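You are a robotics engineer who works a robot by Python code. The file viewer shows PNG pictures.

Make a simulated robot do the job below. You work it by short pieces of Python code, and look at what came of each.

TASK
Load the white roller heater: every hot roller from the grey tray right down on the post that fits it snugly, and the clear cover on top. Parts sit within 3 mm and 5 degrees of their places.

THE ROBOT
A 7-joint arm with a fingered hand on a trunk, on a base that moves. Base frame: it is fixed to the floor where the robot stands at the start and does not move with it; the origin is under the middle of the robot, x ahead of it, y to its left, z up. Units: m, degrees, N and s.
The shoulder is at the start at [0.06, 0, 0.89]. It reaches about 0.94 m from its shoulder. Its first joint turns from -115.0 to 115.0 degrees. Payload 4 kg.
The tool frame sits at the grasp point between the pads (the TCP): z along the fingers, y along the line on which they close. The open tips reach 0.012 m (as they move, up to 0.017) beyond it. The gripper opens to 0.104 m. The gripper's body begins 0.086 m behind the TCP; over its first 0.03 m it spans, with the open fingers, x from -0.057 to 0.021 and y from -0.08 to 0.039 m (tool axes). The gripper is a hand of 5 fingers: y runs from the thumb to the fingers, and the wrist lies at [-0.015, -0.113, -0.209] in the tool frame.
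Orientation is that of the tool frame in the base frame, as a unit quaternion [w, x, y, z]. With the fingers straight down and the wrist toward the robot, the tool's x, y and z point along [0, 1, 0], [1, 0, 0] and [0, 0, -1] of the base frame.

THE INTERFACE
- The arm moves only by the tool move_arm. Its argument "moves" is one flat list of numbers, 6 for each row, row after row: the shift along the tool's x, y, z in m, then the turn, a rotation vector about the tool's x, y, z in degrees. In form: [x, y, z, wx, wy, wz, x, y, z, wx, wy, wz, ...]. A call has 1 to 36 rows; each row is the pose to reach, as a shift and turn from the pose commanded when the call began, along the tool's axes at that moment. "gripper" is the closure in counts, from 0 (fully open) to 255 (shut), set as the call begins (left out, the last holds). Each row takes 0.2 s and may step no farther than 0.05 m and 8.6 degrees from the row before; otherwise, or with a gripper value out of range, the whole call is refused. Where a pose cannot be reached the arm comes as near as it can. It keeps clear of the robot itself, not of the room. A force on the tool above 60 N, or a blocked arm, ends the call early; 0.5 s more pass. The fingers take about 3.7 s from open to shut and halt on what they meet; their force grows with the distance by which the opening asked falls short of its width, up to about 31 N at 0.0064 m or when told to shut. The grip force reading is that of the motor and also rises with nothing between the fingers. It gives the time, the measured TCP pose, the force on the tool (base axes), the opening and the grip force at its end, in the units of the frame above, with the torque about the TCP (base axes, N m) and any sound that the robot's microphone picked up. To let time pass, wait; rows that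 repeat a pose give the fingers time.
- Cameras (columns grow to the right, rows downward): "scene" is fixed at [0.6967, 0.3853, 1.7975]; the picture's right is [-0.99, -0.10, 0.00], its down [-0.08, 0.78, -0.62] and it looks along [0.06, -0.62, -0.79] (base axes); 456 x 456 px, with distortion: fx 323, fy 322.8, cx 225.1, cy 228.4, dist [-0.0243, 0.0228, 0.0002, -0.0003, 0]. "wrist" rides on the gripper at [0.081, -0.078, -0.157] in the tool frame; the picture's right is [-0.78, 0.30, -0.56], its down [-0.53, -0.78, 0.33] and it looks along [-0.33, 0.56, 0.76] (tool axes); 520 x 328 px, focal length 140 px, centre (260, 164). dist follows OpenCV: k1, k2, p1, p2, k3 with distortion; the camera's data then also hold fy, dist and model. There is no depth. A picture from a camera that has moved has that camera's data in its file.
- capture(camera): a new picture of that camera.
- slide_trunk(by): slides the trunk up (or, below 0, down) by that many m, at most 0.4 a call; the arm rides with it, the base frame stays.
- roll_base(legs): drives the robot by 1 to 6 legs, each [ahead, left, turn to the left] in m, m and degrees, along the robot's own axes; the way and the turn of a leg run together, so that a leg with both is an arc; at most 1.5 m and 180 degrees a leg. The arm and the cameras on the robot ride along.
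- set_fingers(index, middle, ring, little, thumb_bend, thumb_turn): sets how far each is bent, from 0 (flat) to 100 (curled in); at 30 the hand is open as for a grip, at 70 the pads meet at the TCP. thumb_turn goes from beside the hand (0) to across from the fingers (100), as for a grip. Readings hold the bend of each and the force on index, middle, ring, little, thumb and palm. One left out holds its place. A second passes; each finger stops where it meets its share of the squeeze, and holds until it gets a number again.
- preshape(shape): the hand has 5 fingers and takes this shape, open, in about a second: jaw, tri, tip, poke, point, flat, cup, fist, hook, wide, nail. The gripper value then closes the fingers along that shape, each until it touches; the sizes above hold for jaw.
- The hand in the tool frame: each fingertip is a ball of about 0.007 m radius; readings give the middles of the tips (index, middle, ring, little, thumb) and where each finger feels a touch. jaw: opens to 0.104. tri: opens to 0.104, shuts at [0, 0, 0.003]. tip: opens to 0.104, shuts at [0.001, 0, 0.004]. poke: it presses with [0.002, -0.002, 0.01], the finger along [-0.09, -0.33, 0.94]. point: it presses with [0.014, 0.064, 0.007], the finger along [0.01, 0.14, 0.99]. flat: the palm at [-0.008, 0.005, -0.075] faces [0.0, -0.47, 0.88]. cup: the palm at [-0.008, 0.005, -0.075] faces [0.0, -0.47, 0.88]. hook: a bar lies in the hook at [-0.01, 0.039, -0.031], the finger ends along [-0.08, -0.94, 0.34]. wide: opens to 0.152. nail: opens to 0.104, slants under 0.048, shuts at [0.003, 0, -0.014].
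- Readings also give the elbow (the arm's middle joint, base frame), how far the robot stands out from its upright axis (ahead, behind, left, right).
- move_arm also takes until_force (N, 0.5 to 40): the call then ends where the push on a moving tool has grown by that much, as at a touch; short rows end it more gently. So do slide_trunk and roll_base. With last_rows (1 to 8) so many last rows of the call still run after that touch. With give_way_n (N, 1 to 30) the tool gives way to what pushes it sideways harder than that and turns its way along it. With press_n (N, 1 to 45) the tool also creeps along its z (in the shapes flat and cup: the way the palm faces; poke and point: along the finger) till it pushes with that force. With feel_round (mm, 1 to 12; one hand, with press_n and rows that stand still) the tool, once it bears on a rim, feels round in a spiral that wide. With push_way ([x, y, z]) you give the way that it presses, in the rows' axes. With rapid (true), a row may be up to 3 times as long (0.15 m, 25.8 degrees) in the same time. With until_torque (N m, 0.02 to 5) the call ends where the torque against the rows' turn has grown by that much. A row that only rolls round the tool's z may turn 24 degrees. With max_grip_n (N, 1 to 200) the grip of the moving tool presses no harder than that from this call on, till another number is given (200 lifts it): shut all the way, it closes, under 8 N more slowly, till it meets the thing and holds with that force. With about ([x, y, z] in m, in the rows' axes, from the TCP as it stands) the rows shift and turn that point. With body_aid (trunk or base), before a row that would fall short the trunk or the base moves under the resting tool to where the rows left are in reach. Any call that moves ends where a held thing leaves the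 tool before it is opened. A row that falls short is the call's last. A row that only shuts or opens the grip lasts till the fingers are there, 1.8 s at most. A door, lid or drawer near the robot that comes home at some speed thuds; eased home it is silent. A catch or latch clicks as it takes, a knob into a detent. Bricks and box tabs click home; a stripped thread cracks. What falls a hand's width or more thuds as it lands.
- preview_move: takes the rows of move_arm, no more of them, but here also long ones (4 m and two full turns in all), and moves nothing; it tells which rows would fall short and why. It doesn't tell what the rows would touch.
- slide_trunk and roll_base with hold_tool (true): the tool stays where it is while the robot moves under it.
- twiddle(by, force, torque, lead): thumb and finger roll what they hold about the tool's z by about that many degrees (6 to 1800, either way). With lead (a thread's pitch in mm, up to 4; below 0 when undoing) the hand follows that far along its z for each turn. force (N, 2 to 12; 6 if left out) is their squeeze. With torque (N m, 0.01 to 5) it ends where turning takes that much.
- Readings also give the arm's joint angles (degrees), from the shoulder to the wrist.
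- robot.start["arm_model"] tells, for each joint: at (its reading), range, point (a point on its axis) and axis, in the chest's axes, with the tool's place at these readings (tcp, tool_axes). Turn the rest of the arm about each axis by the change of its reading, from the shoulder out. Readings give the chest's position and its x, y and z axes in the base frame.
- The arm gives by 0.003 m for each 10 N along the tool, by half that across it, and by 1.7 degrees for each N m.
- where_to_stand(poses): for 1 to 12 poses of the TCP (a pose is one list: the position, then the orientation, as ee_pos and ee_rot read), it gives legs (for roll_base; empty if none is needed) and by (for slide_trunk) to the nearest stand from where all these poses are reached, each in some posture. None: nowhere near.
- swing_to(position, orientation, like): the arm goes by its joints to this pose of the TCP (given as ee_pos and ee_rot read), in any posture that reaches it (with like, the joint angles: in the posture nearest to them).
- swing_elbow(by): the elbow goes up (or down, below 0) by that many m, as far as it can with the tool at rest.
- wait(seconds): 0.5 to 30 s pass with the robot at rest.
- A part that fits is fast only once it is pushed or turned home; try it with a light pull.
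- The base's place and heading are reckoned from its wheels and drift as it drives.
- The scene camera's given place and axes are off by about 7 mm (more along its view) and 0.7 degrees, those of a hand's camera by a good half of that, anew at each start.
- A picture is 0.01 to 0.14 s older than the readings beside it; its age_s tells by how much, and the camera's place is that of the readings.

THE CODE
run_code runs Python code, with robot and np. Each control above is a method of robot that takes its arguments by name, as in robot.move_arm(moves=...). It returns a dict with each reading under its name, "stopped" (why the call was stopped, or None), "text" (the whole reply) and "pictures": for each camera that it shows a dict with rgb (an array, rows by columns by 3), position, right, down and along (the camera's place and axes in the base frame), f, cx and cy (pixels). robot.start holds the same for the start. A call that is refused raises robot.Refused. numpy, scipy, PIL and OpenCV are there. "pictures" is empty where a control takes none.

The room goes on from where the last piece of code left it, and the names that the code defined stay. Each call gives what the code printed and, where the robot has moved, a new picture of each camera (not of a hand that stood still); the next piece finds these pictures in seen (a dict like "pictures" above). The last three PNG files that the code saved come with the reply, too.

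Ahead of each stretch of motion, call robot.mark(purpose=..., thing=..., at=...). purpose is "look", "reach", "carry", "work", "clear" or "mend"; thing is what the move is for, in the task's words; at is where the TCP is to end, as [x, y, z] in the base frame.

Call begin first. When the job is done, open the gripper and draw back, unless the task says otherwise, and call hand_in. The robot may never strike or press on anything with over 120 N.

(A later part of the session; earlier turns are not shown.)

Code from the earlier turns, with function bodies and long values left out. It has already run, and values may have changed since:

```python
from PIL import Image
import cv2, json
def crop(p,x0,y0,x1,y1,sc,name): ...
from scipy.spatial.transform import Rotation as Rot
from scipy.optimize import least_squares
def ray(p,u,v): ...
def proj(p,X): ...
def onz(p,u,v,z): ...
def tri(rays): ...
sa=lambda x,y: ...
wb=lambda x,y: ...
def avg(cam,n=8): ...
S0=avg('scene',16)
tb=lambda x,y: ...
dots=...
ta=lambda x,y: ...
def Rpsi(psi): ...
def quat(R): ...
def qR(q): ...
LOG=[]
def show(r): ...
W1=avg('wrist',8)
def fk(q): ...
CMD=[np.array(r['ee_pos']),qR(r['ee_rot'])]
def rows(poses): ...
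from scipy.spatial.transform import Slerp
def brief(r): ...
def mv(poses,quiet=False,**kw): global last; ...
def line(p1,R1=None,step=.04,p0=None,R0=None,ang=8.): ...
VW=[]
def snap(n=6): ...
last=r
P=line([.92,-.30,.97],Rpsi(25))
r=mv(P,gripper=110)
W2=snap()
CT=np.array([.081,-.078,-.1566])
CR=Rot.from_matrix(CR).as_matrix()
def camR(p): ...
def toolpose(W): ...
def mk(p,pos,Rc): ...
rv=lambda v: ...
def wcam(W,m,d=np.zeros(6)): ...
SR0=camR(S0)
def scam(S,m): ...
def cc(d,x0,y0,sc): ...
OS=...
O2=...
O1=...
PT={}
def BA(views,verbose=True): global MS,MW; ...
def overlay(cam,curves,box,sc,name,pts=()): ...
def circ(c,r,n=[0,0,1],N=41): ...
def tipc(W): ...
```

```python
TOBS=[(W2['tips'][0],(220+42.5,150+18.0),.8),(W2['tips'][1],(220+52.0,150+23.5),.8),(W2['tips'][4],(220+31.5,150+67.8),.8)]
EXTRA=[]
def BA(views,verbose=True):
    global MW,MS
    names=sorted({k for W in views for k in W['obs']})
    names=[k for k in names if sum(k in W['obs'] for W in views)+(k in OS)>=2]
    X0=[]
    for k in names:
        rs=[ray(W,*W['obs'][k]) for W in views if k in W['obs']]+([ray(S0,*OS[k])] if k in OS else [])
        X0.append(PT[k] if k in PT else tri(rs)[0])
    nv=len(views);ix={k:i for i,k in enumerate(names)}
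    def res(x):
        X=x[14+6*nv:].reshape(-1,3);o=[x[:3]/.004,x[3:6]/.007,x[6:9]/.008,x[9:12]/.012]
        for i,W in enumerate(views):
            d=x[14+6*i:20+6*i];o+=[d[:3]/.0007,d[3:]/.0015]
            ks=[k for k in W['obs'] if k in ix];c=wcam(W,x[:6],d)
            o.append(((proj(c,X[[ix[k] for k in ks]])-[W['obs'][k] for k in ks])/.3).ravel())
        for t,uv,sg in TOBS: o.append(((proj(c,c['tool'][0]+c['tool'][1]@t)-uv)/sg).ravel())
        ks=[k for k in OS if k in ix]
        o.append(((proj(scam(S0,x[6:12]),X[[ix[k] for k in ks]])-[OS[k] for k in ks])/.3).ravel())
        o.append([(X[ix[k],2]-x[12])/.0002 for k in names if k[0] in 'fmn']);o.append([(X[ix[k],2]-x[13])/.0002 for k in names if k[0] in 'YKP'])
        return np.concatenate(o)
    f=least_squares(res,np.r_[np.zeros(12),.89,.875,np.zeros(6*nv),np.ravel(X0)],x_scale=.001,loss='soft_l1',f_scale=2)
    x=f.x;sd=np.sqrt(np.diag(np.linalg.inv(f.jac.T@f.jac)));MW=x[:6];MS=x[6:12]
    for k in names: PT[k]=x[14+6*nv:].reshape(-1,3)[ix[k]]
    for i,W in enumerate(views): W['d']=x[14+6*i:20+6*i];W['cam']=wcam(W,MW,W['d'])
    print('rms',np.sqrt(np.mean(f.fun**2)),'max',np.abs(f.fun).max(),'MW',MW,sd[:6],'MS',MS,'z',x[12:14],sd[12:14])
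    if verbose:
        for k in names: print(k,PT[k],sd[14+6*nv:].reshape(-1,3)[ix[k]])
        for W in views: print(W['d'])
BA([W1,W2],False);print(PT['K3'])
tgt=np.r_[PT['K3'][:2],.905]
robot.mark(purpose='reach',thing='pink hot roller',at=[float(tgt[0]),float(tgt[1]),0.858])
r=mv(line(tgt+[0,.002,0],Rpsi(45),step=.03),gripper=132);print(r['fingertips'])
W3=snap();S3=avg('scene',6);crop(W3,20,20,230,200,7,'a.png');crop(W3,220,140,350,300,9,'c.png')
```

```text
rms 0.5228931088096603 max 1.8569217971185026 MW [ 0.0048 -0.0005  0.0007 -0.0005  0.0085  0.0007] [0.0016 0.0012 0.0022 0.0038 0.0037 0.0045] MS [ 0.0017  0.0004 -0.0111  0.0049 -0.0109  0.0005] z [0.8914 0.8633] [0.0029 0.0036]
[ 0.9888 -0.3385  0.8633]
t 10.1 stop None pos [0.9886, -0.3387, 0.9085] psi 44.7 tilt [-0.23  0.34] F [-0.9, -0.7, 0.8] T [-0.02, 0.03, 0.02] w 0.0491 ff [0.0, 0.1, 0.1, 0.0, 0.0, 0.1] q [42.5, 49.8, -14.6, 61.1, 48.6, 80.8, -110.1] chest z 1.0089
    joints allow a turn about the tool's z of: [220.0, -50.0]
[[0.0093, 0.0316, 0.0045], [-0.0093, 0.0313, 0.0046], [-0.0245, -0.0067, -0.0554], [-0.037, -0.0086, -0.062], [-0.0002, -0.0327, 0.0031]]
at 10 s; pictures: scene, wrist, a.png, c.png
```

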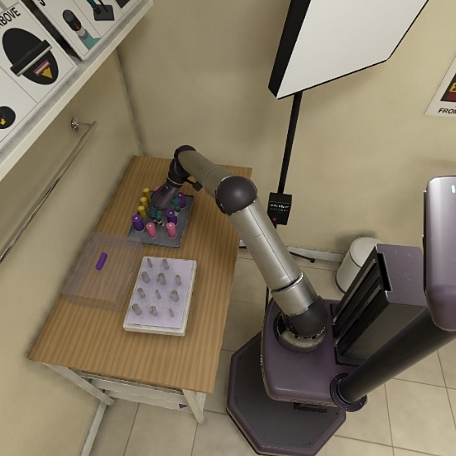

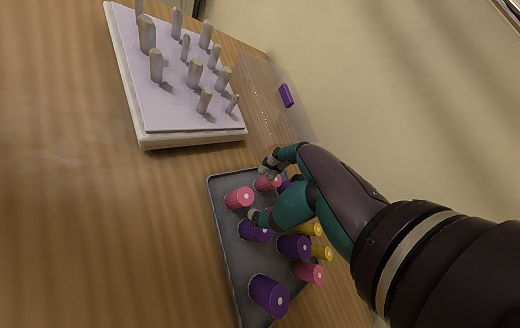

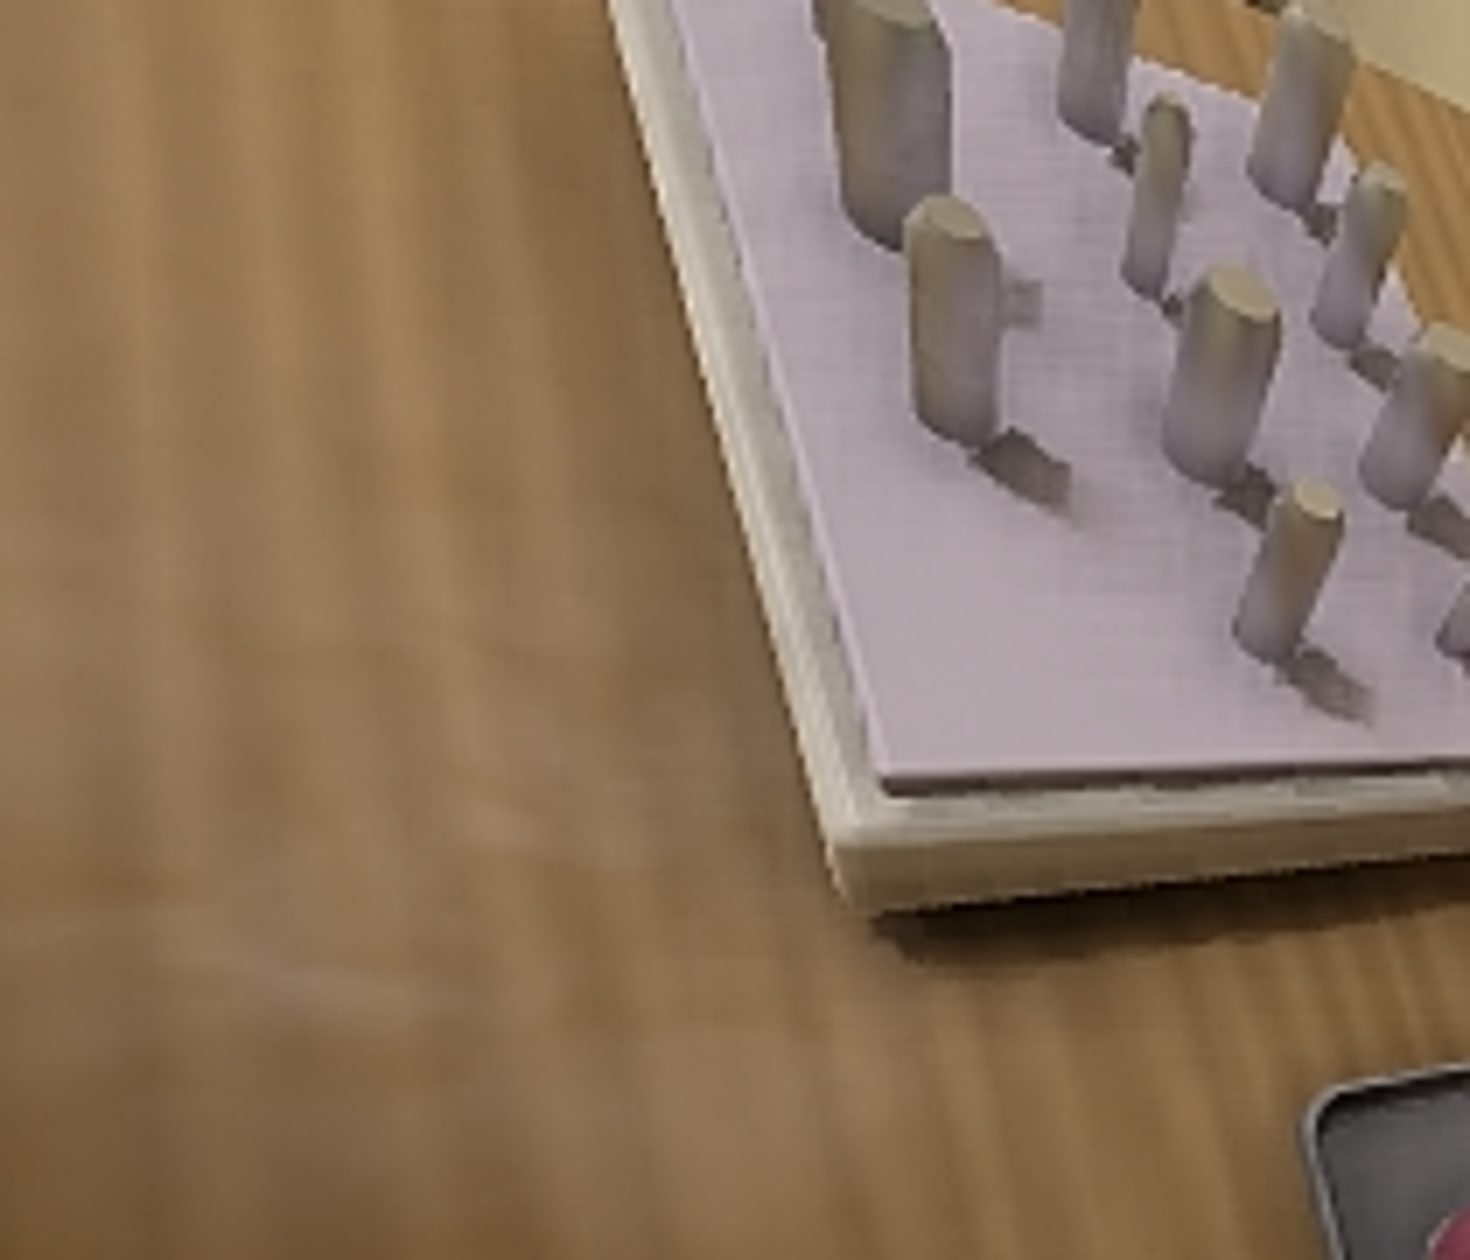

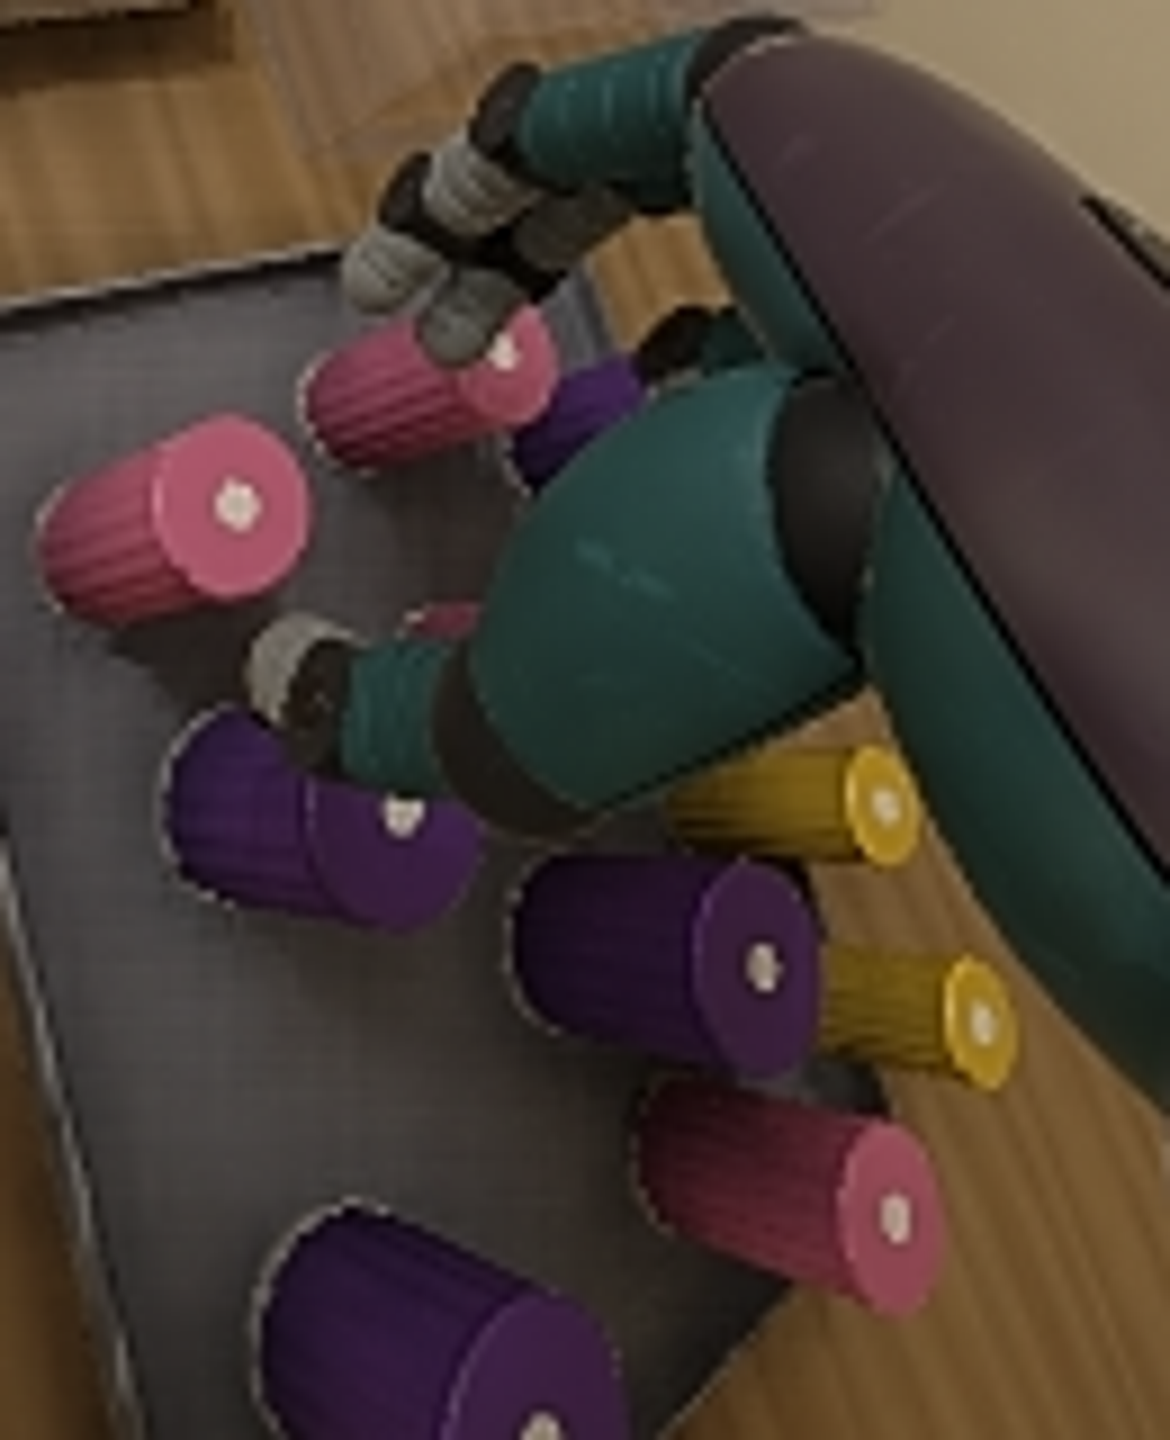

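```python
from scipy import ndimage as ndi
def dot(W,uv,rad=3.6):
    g=W['flt'][...,2]*.5+W['flt'][...,1]*.5; u,v=uv
    yy,xx=np.mgrid[:g.shape[0],:g.shape[1]]+.5
    for it in range(5):
        m=(xx-u)**2+(yy-v)**2<rad**2
        lo,hi=np.percentile(g[m],20),np.percentile(g[m],93);w=np.clip((g[m]-lo)/(hi-lo)-.15,0,.85)
        u,v=(w*xx[m]).sum()/w.sum(),(w*yy[m]).sum()/w.sum()
    return (u,v)
O3=cc({'K3':(237,503),'P1':(763,966),'Y1':(886,806),'Y0':(984,1024),'K0':(896,1218),'P0':(541,1445),'P2':(401,815)},220,140,9)
for k in O3:
    if k!='P2':
        n=dot(W3,O3[k],4.5 if k=='P0' else 3.8 if k[0]!='Y' else 3);print(k,np.array(n)-O3[k]);O3[k]=n
O3.update(cc({'n1':(950,216),'m1':(1241,291),'m0':(1316,499),'m2':(1168,101),'f2':(1384,180),'c_nr':(877,774)},20,20,7))
for k in ['K3','P3','P0','K0']: O2[k]=dot(W2,O2[k],2.8)
for k in dots: OS[k]=dot(S0,OS[k],2.2)
W3['obs']=O3
BA([W1,W2,W3])
SZ={'f0':'S','m0':'M','f1':'L','m1':'L','n1':'M','f2':'M','m2':'S','n2':'L','f3':'L','m3':'M','n3':'S'}
RP={'S':.0055,'M':.0085,'L':.0115}
def postc(k,zb): return [circ(PT[k],RP[SZ[k]]-.0025),circ(np.r_[PT[k][:2],zb],RP[SZ[k]])]
overlay(W3['cam'],sum([postc(k,PT['c_nr'][2]) for k in SZ],[]),(95,0,255,160),9,'a.png')
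overlay(W3['cam'],tipc(W3)+sum([[circ(PT[k]-[0,0,.001],rr),circ(PT[k]-[0,0,.063],rr)] for k,rr in [('K3',.0155),('P1',.0185),('P0',.0185),('Y1',.0125)]],[]),(220,150,345,325),8,'c.png')
```

```text
K3 [0.0349 0.2425]
P1 [0.0935 0.1735]
Y1 [ 0.0489 -0.023 ]
Y0 [-0.1232  0.0064]
K0 [ 0.0733 -0.0001]
P0 [0.0042 0.5296]
rms 0.521660854054589 max 1.8907481874798768 MW [ 0.0053 -0.0008 -0.0001 -0.0006  0.0079  0.0001] [0.0015 0.0011 0.002  0.0033 0.0031 0.0042] MS [ 0.0011 -0.001  -0.0095  0.0038 -0.0113 -0.0017] z [0.893  0.8639] [0.0023 0.0027]
K0 [ 1.0792 -0.5187  0.8639] [0.0027 0.002  0.0027]
K2 [ 1.0637 -0.3283  0.8639] [0.0023 0.0016 0.0027]
K3 [ 0.9887 -0.3384  0.8639] [0.0018 0.001  0.0027]
P0 [ 0.9851 -0.4929  0.8639] [0.0022 0.0018 0.0027]
P1 [ 1.0698 -0.4638  0.8639] [0.0025 0.0017 0.0027]
P2 [ 0.9999 -0.399   0.8639] [0.002  0.0013 0.0027]
P3 [ 1.1251 -0.3586  0.8639] [0.0025 0.0015 0.0027]
Y0 [ 1.1282 -0.5083  0.8639] [0.0029 0.002  0.0027]
Y1 [ 1.1262 -0.4575  0.8639] [0.0028 0.0017 0.0027]
c_nl [0.8803 0.0329 0.8431] [0.0016 0.0015 0.0025]
c_nr [ 0.8831 -0.2045  0.8435] [0.0013 0.0011 0.0025]
f0 [ 1.0194 -0.1674  0.8929] [0.0016 0.0011 0.0023]
f1 [ 1.0205 -0.1108  0.893 ] [0.0015 0.0012 0.0023]
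f2 [ 1.0193 -0.0553  0.8929] [0.0015 0.0012 0.0023]
f3 [1.0186 0.0011 0.893 ] [0.0016 0.0014 0.0023]
m0 [ 0.9679 -0.1674  0.893 ] [0.0013 0.001  0.0023]
m1 [ 0.967  -0.1114  0.893 ] [0.0013 0.0011 0.0023]
m2 [ 0.9652 -0.0565  0.8929] [0.0014 0.0012 0.0023]
m3 [0.9648 0.0006 0.893 ] [0.0015 0.0013 0.0023]
n1 [ 0.9127 -0.1124  0.893 ] [0.0013 0.0011 0.0023]
n2 [ 0.9118 -0.0566  0.893 ] [0.0014 0.0012 0.0023]
n3 [ 0.9108 -0.0009  0.893 ] [0.0015 0.0013 0.0023]
[-0.     -0.0003  0.0005  0.0002 -0.0006 -0.0003]
[ 0.0002  0.0006 -0.0002  0.0005  0.0001 -0.0001]
[-0.0002 -0.0003 -0.0002 -0.0012 -0.0004  0.0001]
at 10 s; pictures: a.png, c.png
```

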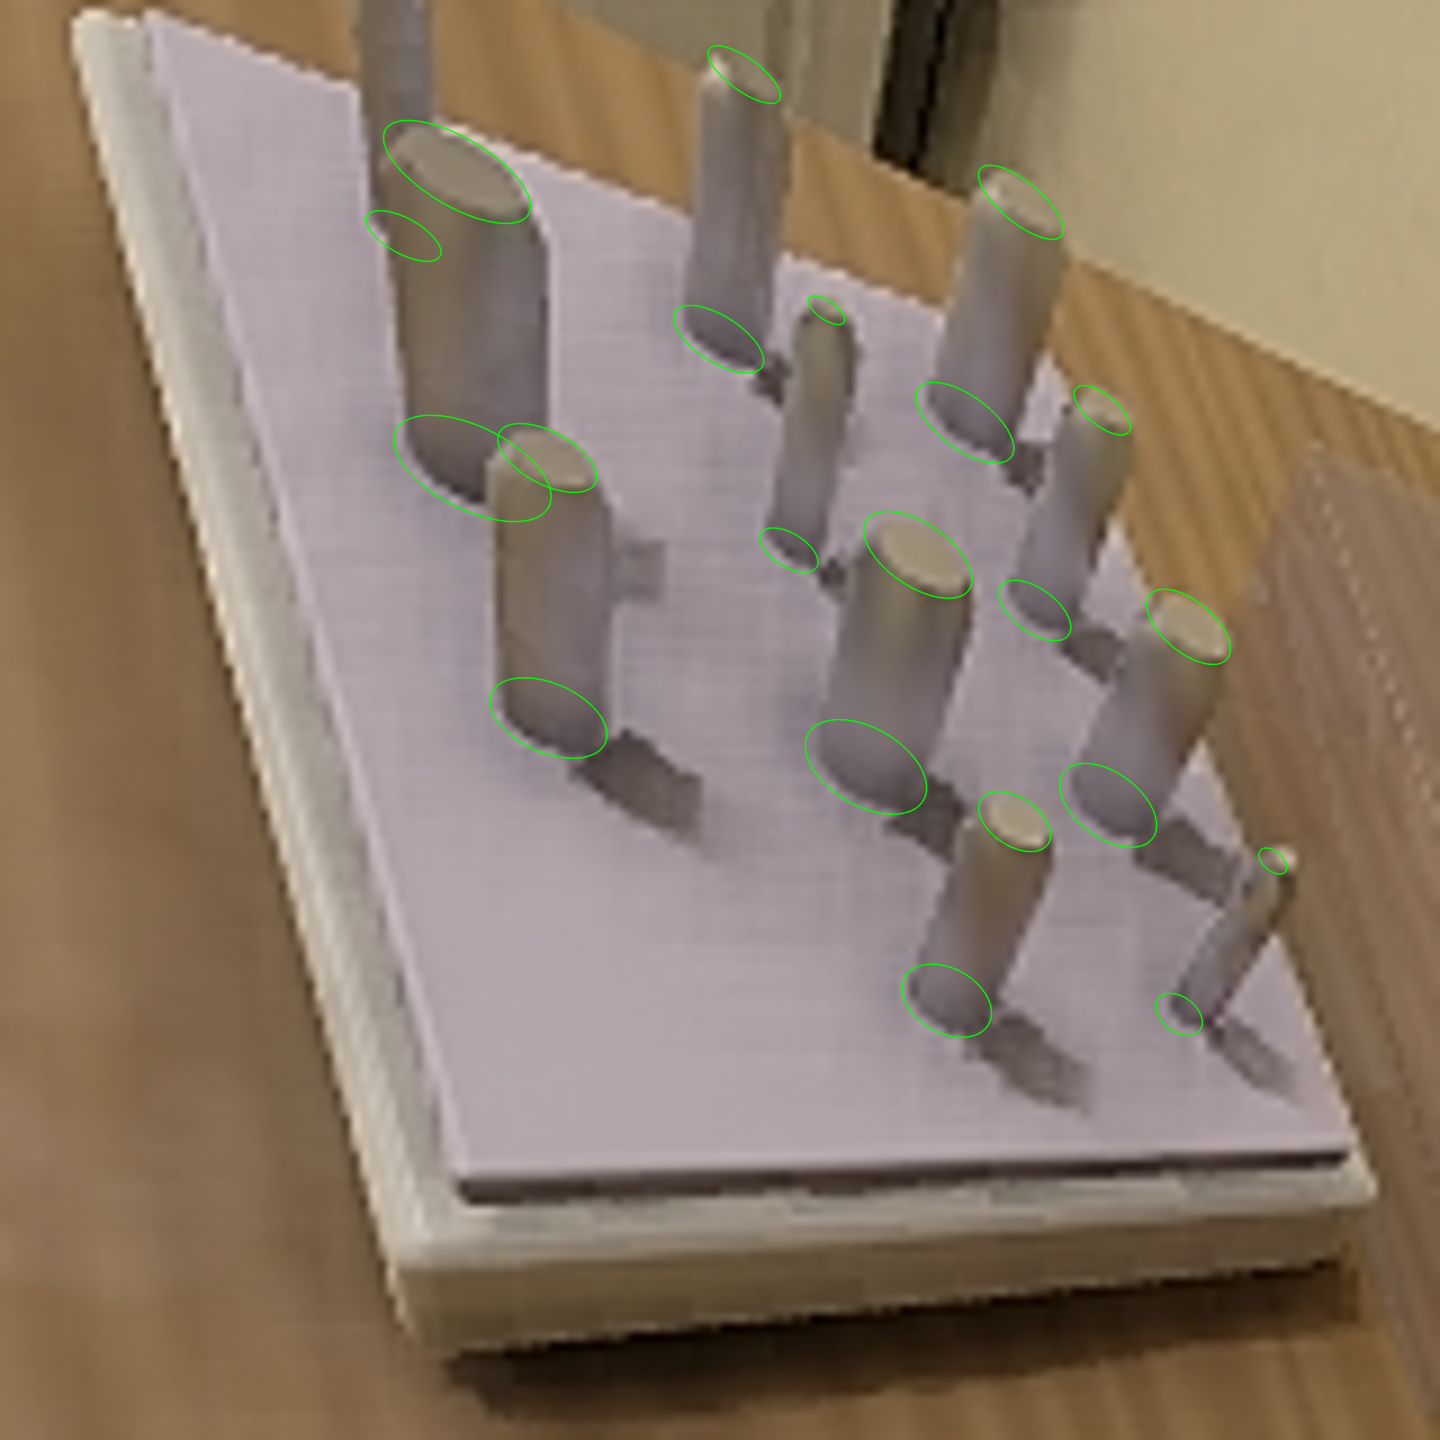

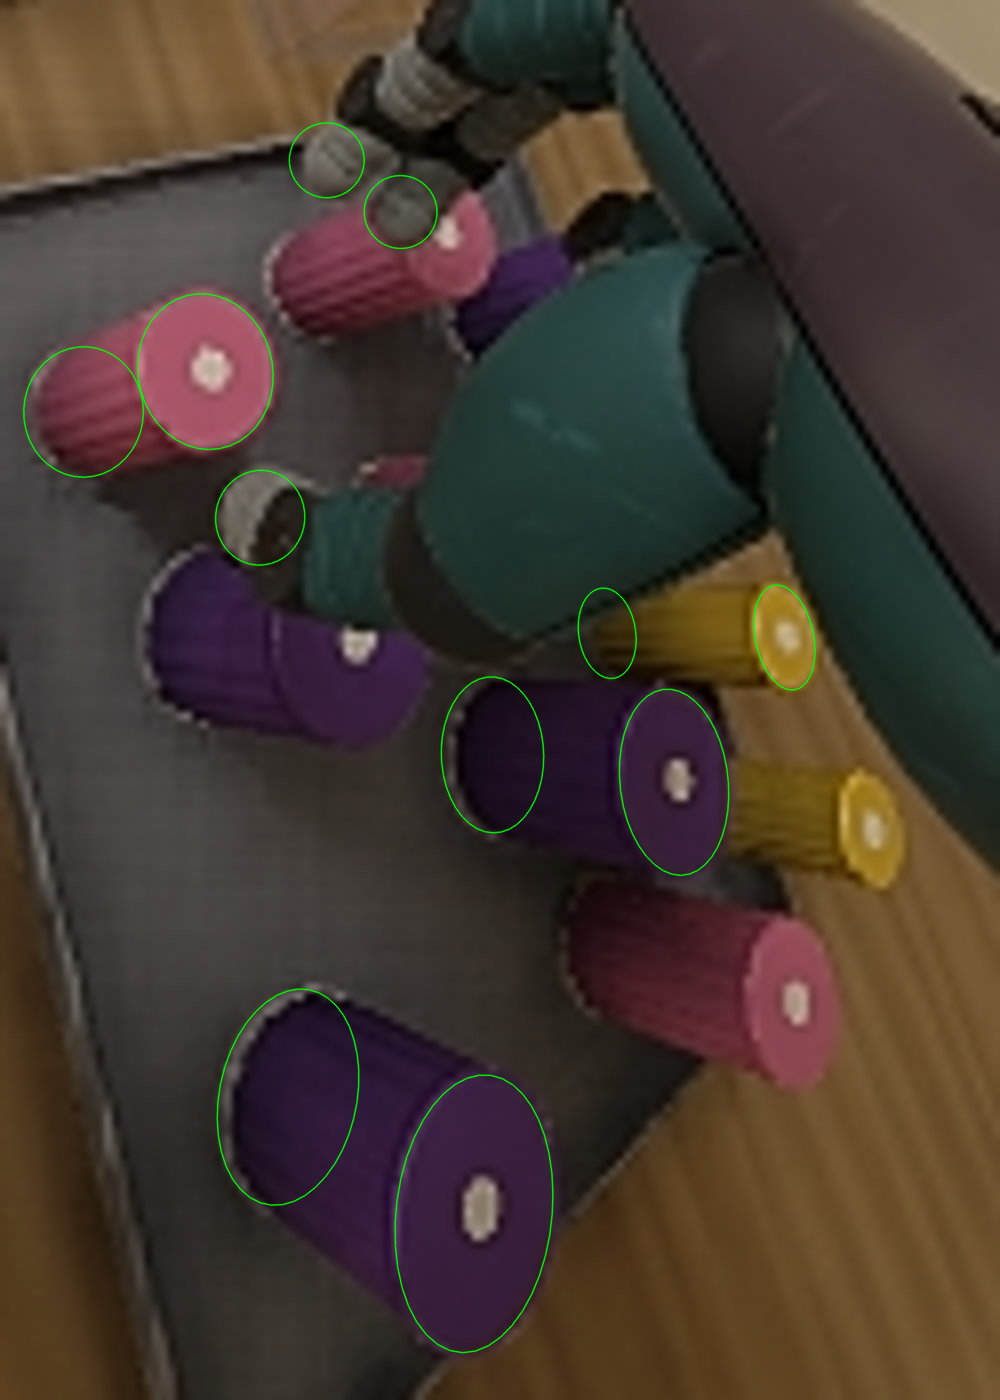

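```python
print(W3['cam']['tool'][0],CMD[0])
OFF=CMD[0]-W3['cam']['tool'][0];print(OFF)
OFF=np.array([OFF[0],OFF[1],-.002])
g=np.r_[PT['K3'][:2],.854]
r=mv(line(g+OFF,step=.02))
W4=snap();W4['cam']=wcam(W4,MW);print(W4['cam']['tool'][0])
def intool(c,X): return (np.array(X)-c['tool'][0])@c['tool'][1]
uv=dot(W4,proj(W4['cam'],PT['K3'])[0],4.5);X=onz(W4['cam'],*uv,PT['K3'][2]);print(X,intool(W4['cam'],X))
overlay(W4['cam'],tipc(W4)+sum([[circ(PT[k]-[0,0,.001],rr),circ(PT[k]-[0,0,.061],rr)] for k,rr in [('K3',.0155),('P1',.0185),('Y1',.0125)]],[]),(215,140,345,280),9,'c.png')
```

```text
[ 0.9879 -0.3383  0.9078] [ 0.9888 -0.3365  0.905 ]
[ 0.0008  0.0018 -0.0028]
t 11.2 stop None pos [0.9895, -0.338, 0.8527] psi 44.7 tilt [-0.08  0.41] F [-0.1, 0.9, 0.9] T [-0.03, 0.03, 0.0] w 0.0491 ff [0.0, 0.0, 0.0, 0.1, 0.0, 0.0] q [43.1, 53.8, -13.1, 63.1, 49.4, 75.9, -113.9] chest z 1.0089
    joints allow a turn about the tool's z of: [230.0, -60.0]
[ 0.9895 -0.3385  0.853 ]
[ 0.9884 -0.3381  0.8639] [ 0.0011 -0.0006 -0.0109]
at 11 s; pictures: scene, wrist, c.png
```

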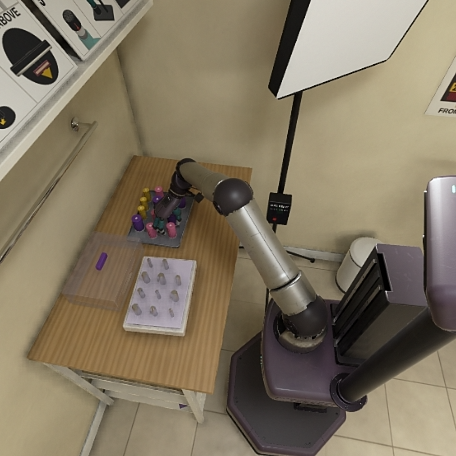

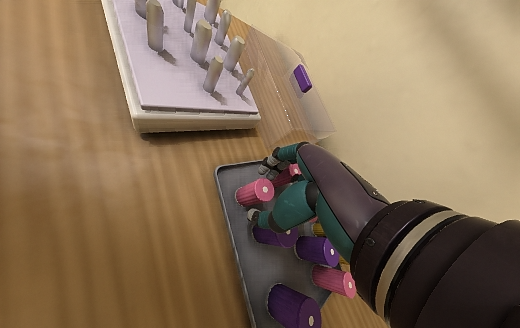

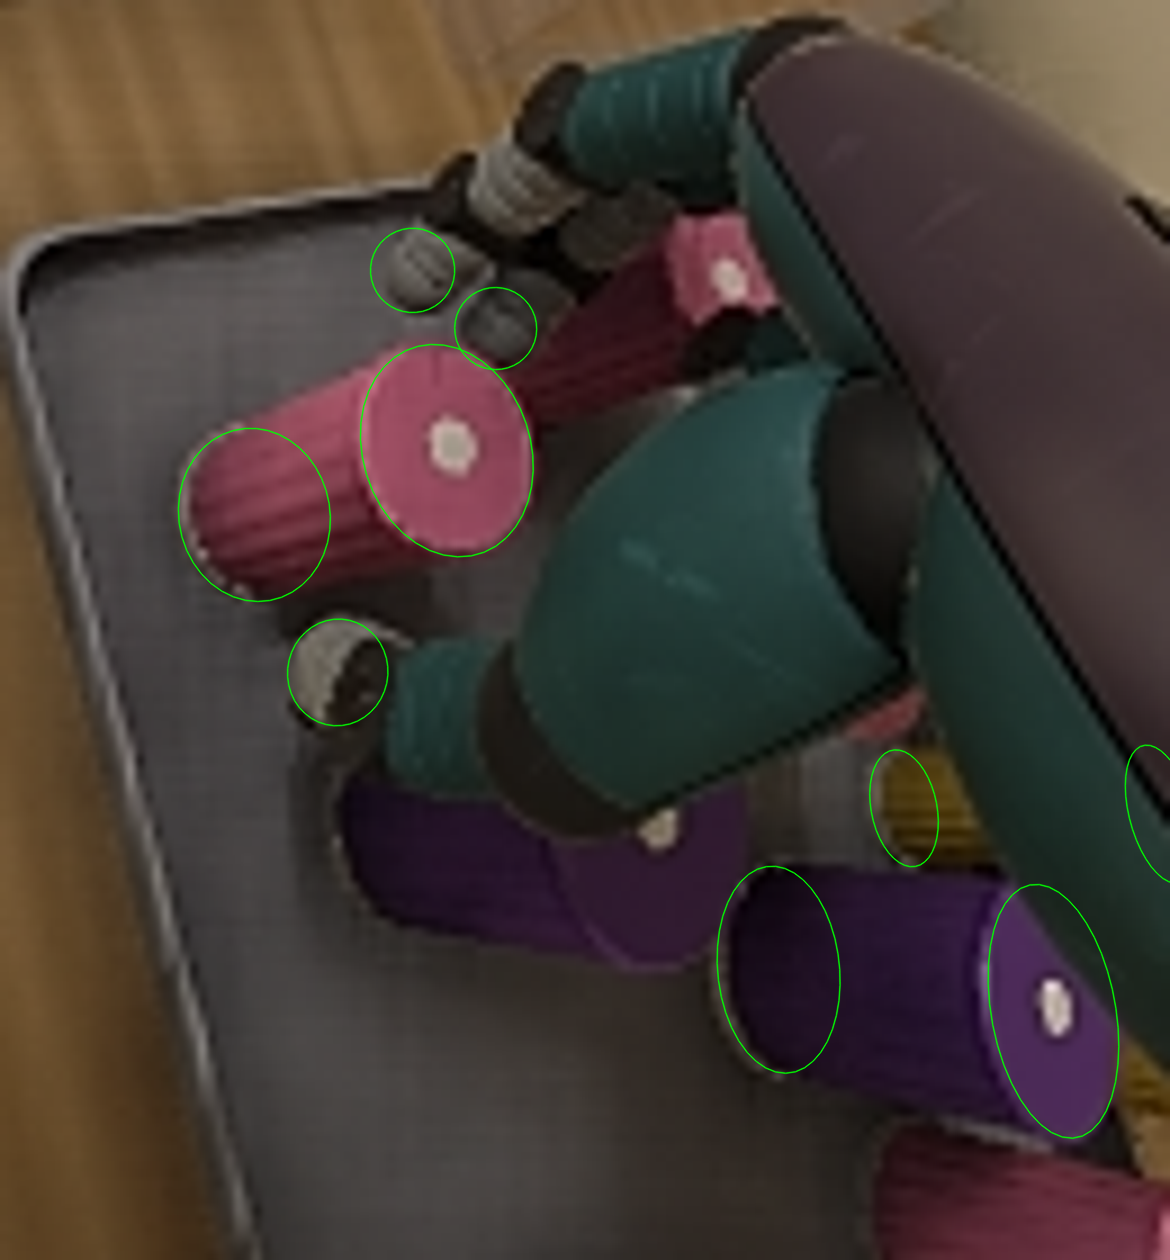

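```python
hold=lambda n=1:[(CMD[0].copy(),CMD[1].copy())]*n
r=mv(hold(1),gripper=255,max_grip_n=12);print(r['fingertips'],r['finger_force'])
W5=snap();W5['cam']=wcam(W5,MW);print(W5['cam']['tool'][0])
uv=dot(W5,proj(W5['cam'],PT['K3'])[0],4.5);X=onz(W5['cam'],*uv,PT['K3'][2]);print(X,intool(W5['cam'],X))
overlay(W5['cam'],tipc(W5)+sum([[circ(PT[k]-[0,0,.001],rr),circ(PT[k]-[0,0,.061],rr)] for k,rr in [('K3',.0155),('P1',.0185)]],[]),(215,140,345,280),9,'c.png')
```

```text
t 13.2 stop None pos [0.9895, -0.3379, 0.8528] psi 44.7 tilt [-0.08  0.41] F [0.5, -0.6, 1.1] T [-0.03, 0.0, 0.02] w 0.0232 ff [5.6, 4.9, 0.0, 0.0, 9.8, 0.1] q [43.1, 53.8, -13.1, 63.2, 49.4, 75.9, -113.9] chest z 1.0089
    mean force: [0.11, 0.2, 0.04]
    touch: [[0.0075, 0.0153, 0.0031], [-0.0061, 0.0137, 0.0046], -, -, [0.0016, -0.0146, 0.0031]]
    joints allow a turn about the tool's z of: [230.0, -60.0]
[[0.0092, 0.0195, 0.0037], [-0.0085, 0.0173, 0.0034], [-0.0252, -0.0066, -0.062], [-0.0362, -0.0076, -0.0669], [0.0, -0.021, 0.0031]] 12.3
[ 0.9895 -0.3384  0.8531]
[ 0.9893 -0.3363  0.8639] [ 0.0017  0.0013 -0.0108]
at 13 s; pictures: scene, wrist, c.png
```

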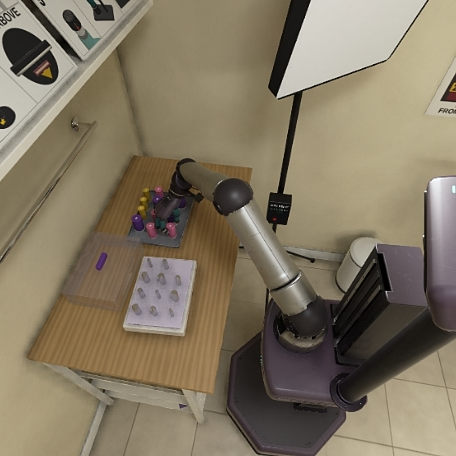

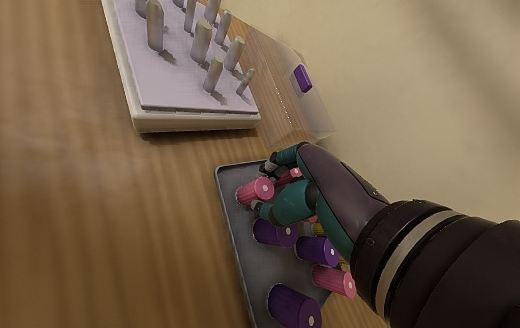

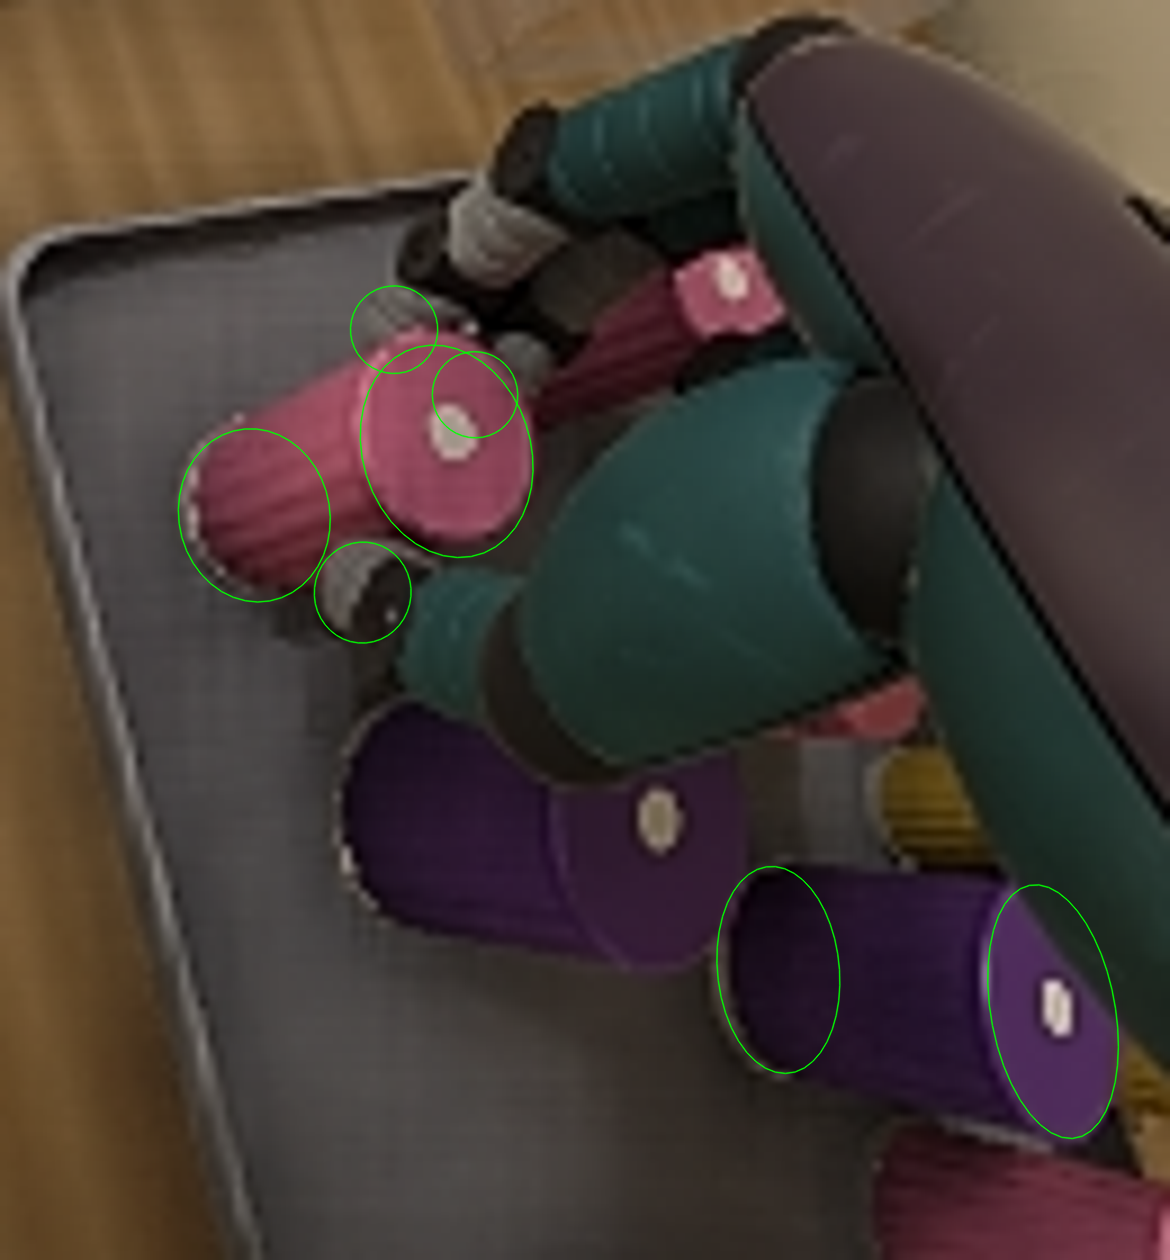

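```python
from scipy.interpolate import BSpline
def path(ctrl,R1=None,step=.042,ang=8.,r_from=0.,r_to=1.,R0=None):
    C=np.array(ctrl,float);k=min(2,len(C)-1);t=np.r_[[0]*k,np.linspace(0,1,len(C)-k+1),[1]*k]
    D=BSpline(t,C,k)(np.linspace(0,1,400));sl=np.r_[0,np.cumsum(np.linalg.norm(np.diff(D,axis=0),axis=1))]
    R0=CMD[1] if R0 is None else R0;R1=R0 if R1 is None else R1;S=Slerp([0,1],Rot.from_matrix([R0,R1]));A=np.degrees(Rot.from_matrix(R0.T@R1).magnitude())
    for n in range(2,37):
        w=np.ones(n);w[0]=w[-1]=.4
        if n>5:w[1]=w[-2]=.75
        u=np.r_[0,np.cumsum(w)]/w.sum();ur=np.clip((u-r_from)/(r_to-r_from),0,1)
        if np.diff(u).max()*sl[-1]<=step and np.diff(ur).max()*A<=ang:break
    return [(np.array([np.interp(a*sl[-1],sl,D[:,j]) for j in range(3)]),S(b).as_matrix()) for a,b in zip(u[1:],ur[1:])]
RR={'K':.0155,'P':.0185,'Y':.0125}
def field(W,col):
    f=W['flt']
    return {'K':f[...,0]-f[...,1],'P':-f[...,1]+.3*f[...,2],'Y':.5*f[...,0]+.5*f[...,1]-f[...,2]}[col]
def samp(F,uv): return ndi.map_coordinates(F,[uv[...,1]-.5,uv[...,0]-.5],order=1,mode='nearest')
def outline(cam,top,ax,r,L):
    # silhouette points and tangents of a cylinder; ax points from top to bottom
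    v=cam['position']-top;vp=v-(v@ax)*ax;d=np.linalg.norm(vp);a=vp/d;b=np.cross(ax,a);th=np.arccos(r/d)
    P=[];T=[];G=[]
    for t in np.linspace(-th,th,17)[1:-1]: P.append(top+ax*L+r*(np.cos(t)*a+np.sin(t)*b));T.append(-np.sin(t)*a+np.cos(t)*b);G.append(0)
    for sg in(1,-1):
        for l in np.linspace(.04,.96,14): P.append(top+ax*L*l+r*(np.cos(th)*a+sg*np.sin(th)*b));T.append(ax);G.append(1)
    for t in np.linspace(th,2*np.pi-th,19)[1:-1]: P.append(top+r*(np.cos(t)*a+np.sin(t)*b));T.append(-np.sin(t)*a+np.cos(t)*b);G.append(2)
    P=np.array(P);uv=proj(cam,P);tt=proj(cam,P+1e-4*np.array(T))-uv;n=np.c_[tt[:,1],-tt[:,0]];n/=np.linalg.norm(n,axis=1)[:,None]
    n*=np.sign(((uv-proj(cam,top+ax*L/2))*n).sum(1))[:,None]
    return uv,n,np.array(G)
def edges(F,uv,n,rng):
    ts=np.arange(-rng-1,rng+1.01,.1);pr=samp(F,uv[:,None]+ts[None,:,None]*n[:,None]);g=-ndi.gaussian_filter1d(pr,6,axis=1,order=1,mode='nearest')*10
    g[:,:10]=-9;g[:,-10:]=-9;i=g.argmax(1);return uv+ts[i][:,None]*n,g.max(1)*((i>10)&(i<len(ts)-11))
LE={'K':.059,'P':.059,'Y':.059}
def fitroller(cams,col,top0,ax0=(0,0,-1),sz=.0003,fitL=False,usedot=True):
    ax0=np.array(ax0,float);x=np.r_[top0,ax0[:2]/-ax0[2],0,0];un=lambda x:np.r_[x[3:5],-1]/np.linalg.norm(np.r_[x[3:5],-1])
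    Fs=[field(c,col) for c in cams];du=dot(cams[0],proj(cams[0],np.array(top0)+[0,0,.001])[0],4.5) if usedot else None
    for rng in(4,3,2,1.5):
        E=[]
        for c,F in zip(cams,Fs):
            uv,n,G=outline(c,x[:3],un(x),RR[col]+x[5],LE[col]+x[6]);e,w=edges(F,uv,n,rng if 'dist' not in c else min(rng,2));w=np.clip(w/np.percentile(w,75),0,1);w[w<.3]=0;E.append((e,n,w))
        def res(x):
            o=[[(x[2]-top0[2])/sz,x[5]/.0003,x[6]/(.01 if fitL else 1e-5)]]
            if fitL:o.append((x[3:5]-ax0[:2])/1e-4)
            if usedot:o.append((proj(cams[0],x[:3]-.001*un(x))[0]-du)/.15)
            for c,(e,n,w) in zip(cams,E): o.append(((outline(c,x[:3],un(x),RR[col]+x[5],LE[col]+x[6])[0]-e)*n).sum(1)*w/.3)
            return np.concatenate(o)
        f=least_squares(res,x,x_scale=[.001]*3+[.02]*2+[.001]*2,loss='soft_l1' if rng>2.5 else 'cauchy');x=f.x
    return dict(top=x[:3],ax=un(x),bot=x[:3]+un(x)*.060,dr=x[5],dL=x[6],E=E,rms=np.median(np.abs(f.fun))*.3)
def rc(f,col): return [circ(f['top'],RR[col],f['ax']),circ(f['bot'],RR[col],f['ax'])]
f=fitroller([W4['cam']],'K',PT['K3']-[0,0,.001],fitL=True);print(f['top'],f['dr'],f['dL'],f['rms'])
for k in['K3','P1','K0']:
    f=fitroller([W3['cam']],k[0],PT[k]-[0,0,.001],fitL=True);print(k,f['top'],f['dr'],f['dL'],f['rms'])
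f=fitroller([W5['cam']],'K',PT['K3']-[0,0,.001]);print(intool(W5['cam'],f['top']),intool(W5['cam'],f['bot']),np.degrees(f['ax']),f['dr'],f['rms'])
HT,HB=intool(W5['cam'],f['top']),intool(W5['cam'],f['bot'])
hov=PT['m0']+[0,0,.009]-Rpsi(45)@HB+[OFF[0],OFF[1],-.001]
robot.mark(purpose='carry',thing='pink hot roller',at=[float(hov[0]),float(hov[1]),0.895])
p0=CMD[0];P=path([p0,p0+[0,0,.11],np.r_[hov[:2],hov[2]+.02],hov]);print(len(P))
r=mv(P);print(r['fingertips'])
W6=snap();W6['cam']=wcam(W6,MW);S6=scam(avg('scene',6),MS)
c=W6['cam'];f=fitroller([c],'K',c['tool'][0]+c['tool'][1]@HT);print(intool(c,f['top']),intool(c,f['bot']),f['bot'],np.degrees(f['ax']),f['dr'],f['rms'])
overlay(c,rc(f,'K')+sum([postc(k,.845) for k in SZ],[]),(100,50,300,250),8,'a.png',f['E'][0][0][f['E'][0][2]>0])
overlay(S6,rc(f,'K')+sum([postc(k,.845) for k in SZ],[]),(115,215,205,345),10,'b.png')
```

```text
[ 0.9891 -0.338   0.8629] -7.985308246309729e-05 -0.0034746106433700165 0.07985308246309729
K3 [ 0.9893 -0.3383  0.8629] 4.9787111080961164e-05 -0.004425890095936597 0.05156573359535572
P1 [ 1.0702 -0.464   0.8629] 0.00016078065237018152 -0.002705248291754016 0.04953205988266518
K0 [ 1.0795 -0.5189  0.8629] -2.502386221984711e-05 -0.0028512887813314527 0.08148919666801384
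[ 0.0018  0.0015 -0.0098] [-0.0014  0.0026  0.0502] [  2.7761  -1.1247 -57.2174] 1.6072421455102162e-05 0.043752687450280665
8
t 15.4 stop None pos [0.9636, -0.1679, 0.953] psi 44.7 tilt [-0.12  0.3 ] F [0.0, 0.1, 0.2] T [-0.03, 0.01, -0.01] w 0.0229 ff [5.5, 4.8, 0.1, 0.0, 9.6, 0.0] q [27.2, 25.6, -14.7, 93.1, 47.9, 67.4, -106.3] chest z 1.01
    touch: [[0.0081, 0.015, 0.005], [-0.0064, 0.014, 0.0047], -, -, [0.0019, -0.015, 0.0038]]
    joints allow a turn about the tool's z of: [70.0, -120.0]
[[0.0092, 0.0195, 0.0037], [-0.0085, 0.0173, 0.0034], [-0.0261, -0.0055, -0.0658], [-0.0368, -0.0057, -0.0701], [0.0, -0.021, 0.0031]]
[ 0.0022  0.0017 -0.0097] [-0.0017  0.0025  0.0501] [ 0.9668 -0.166   0.9028] [  3.042   -1.7836 -57.1872] -0.00012125032191142565 0.07242099483629955
at 15 s; pictures: scene, wrist, a.png, b.png
```

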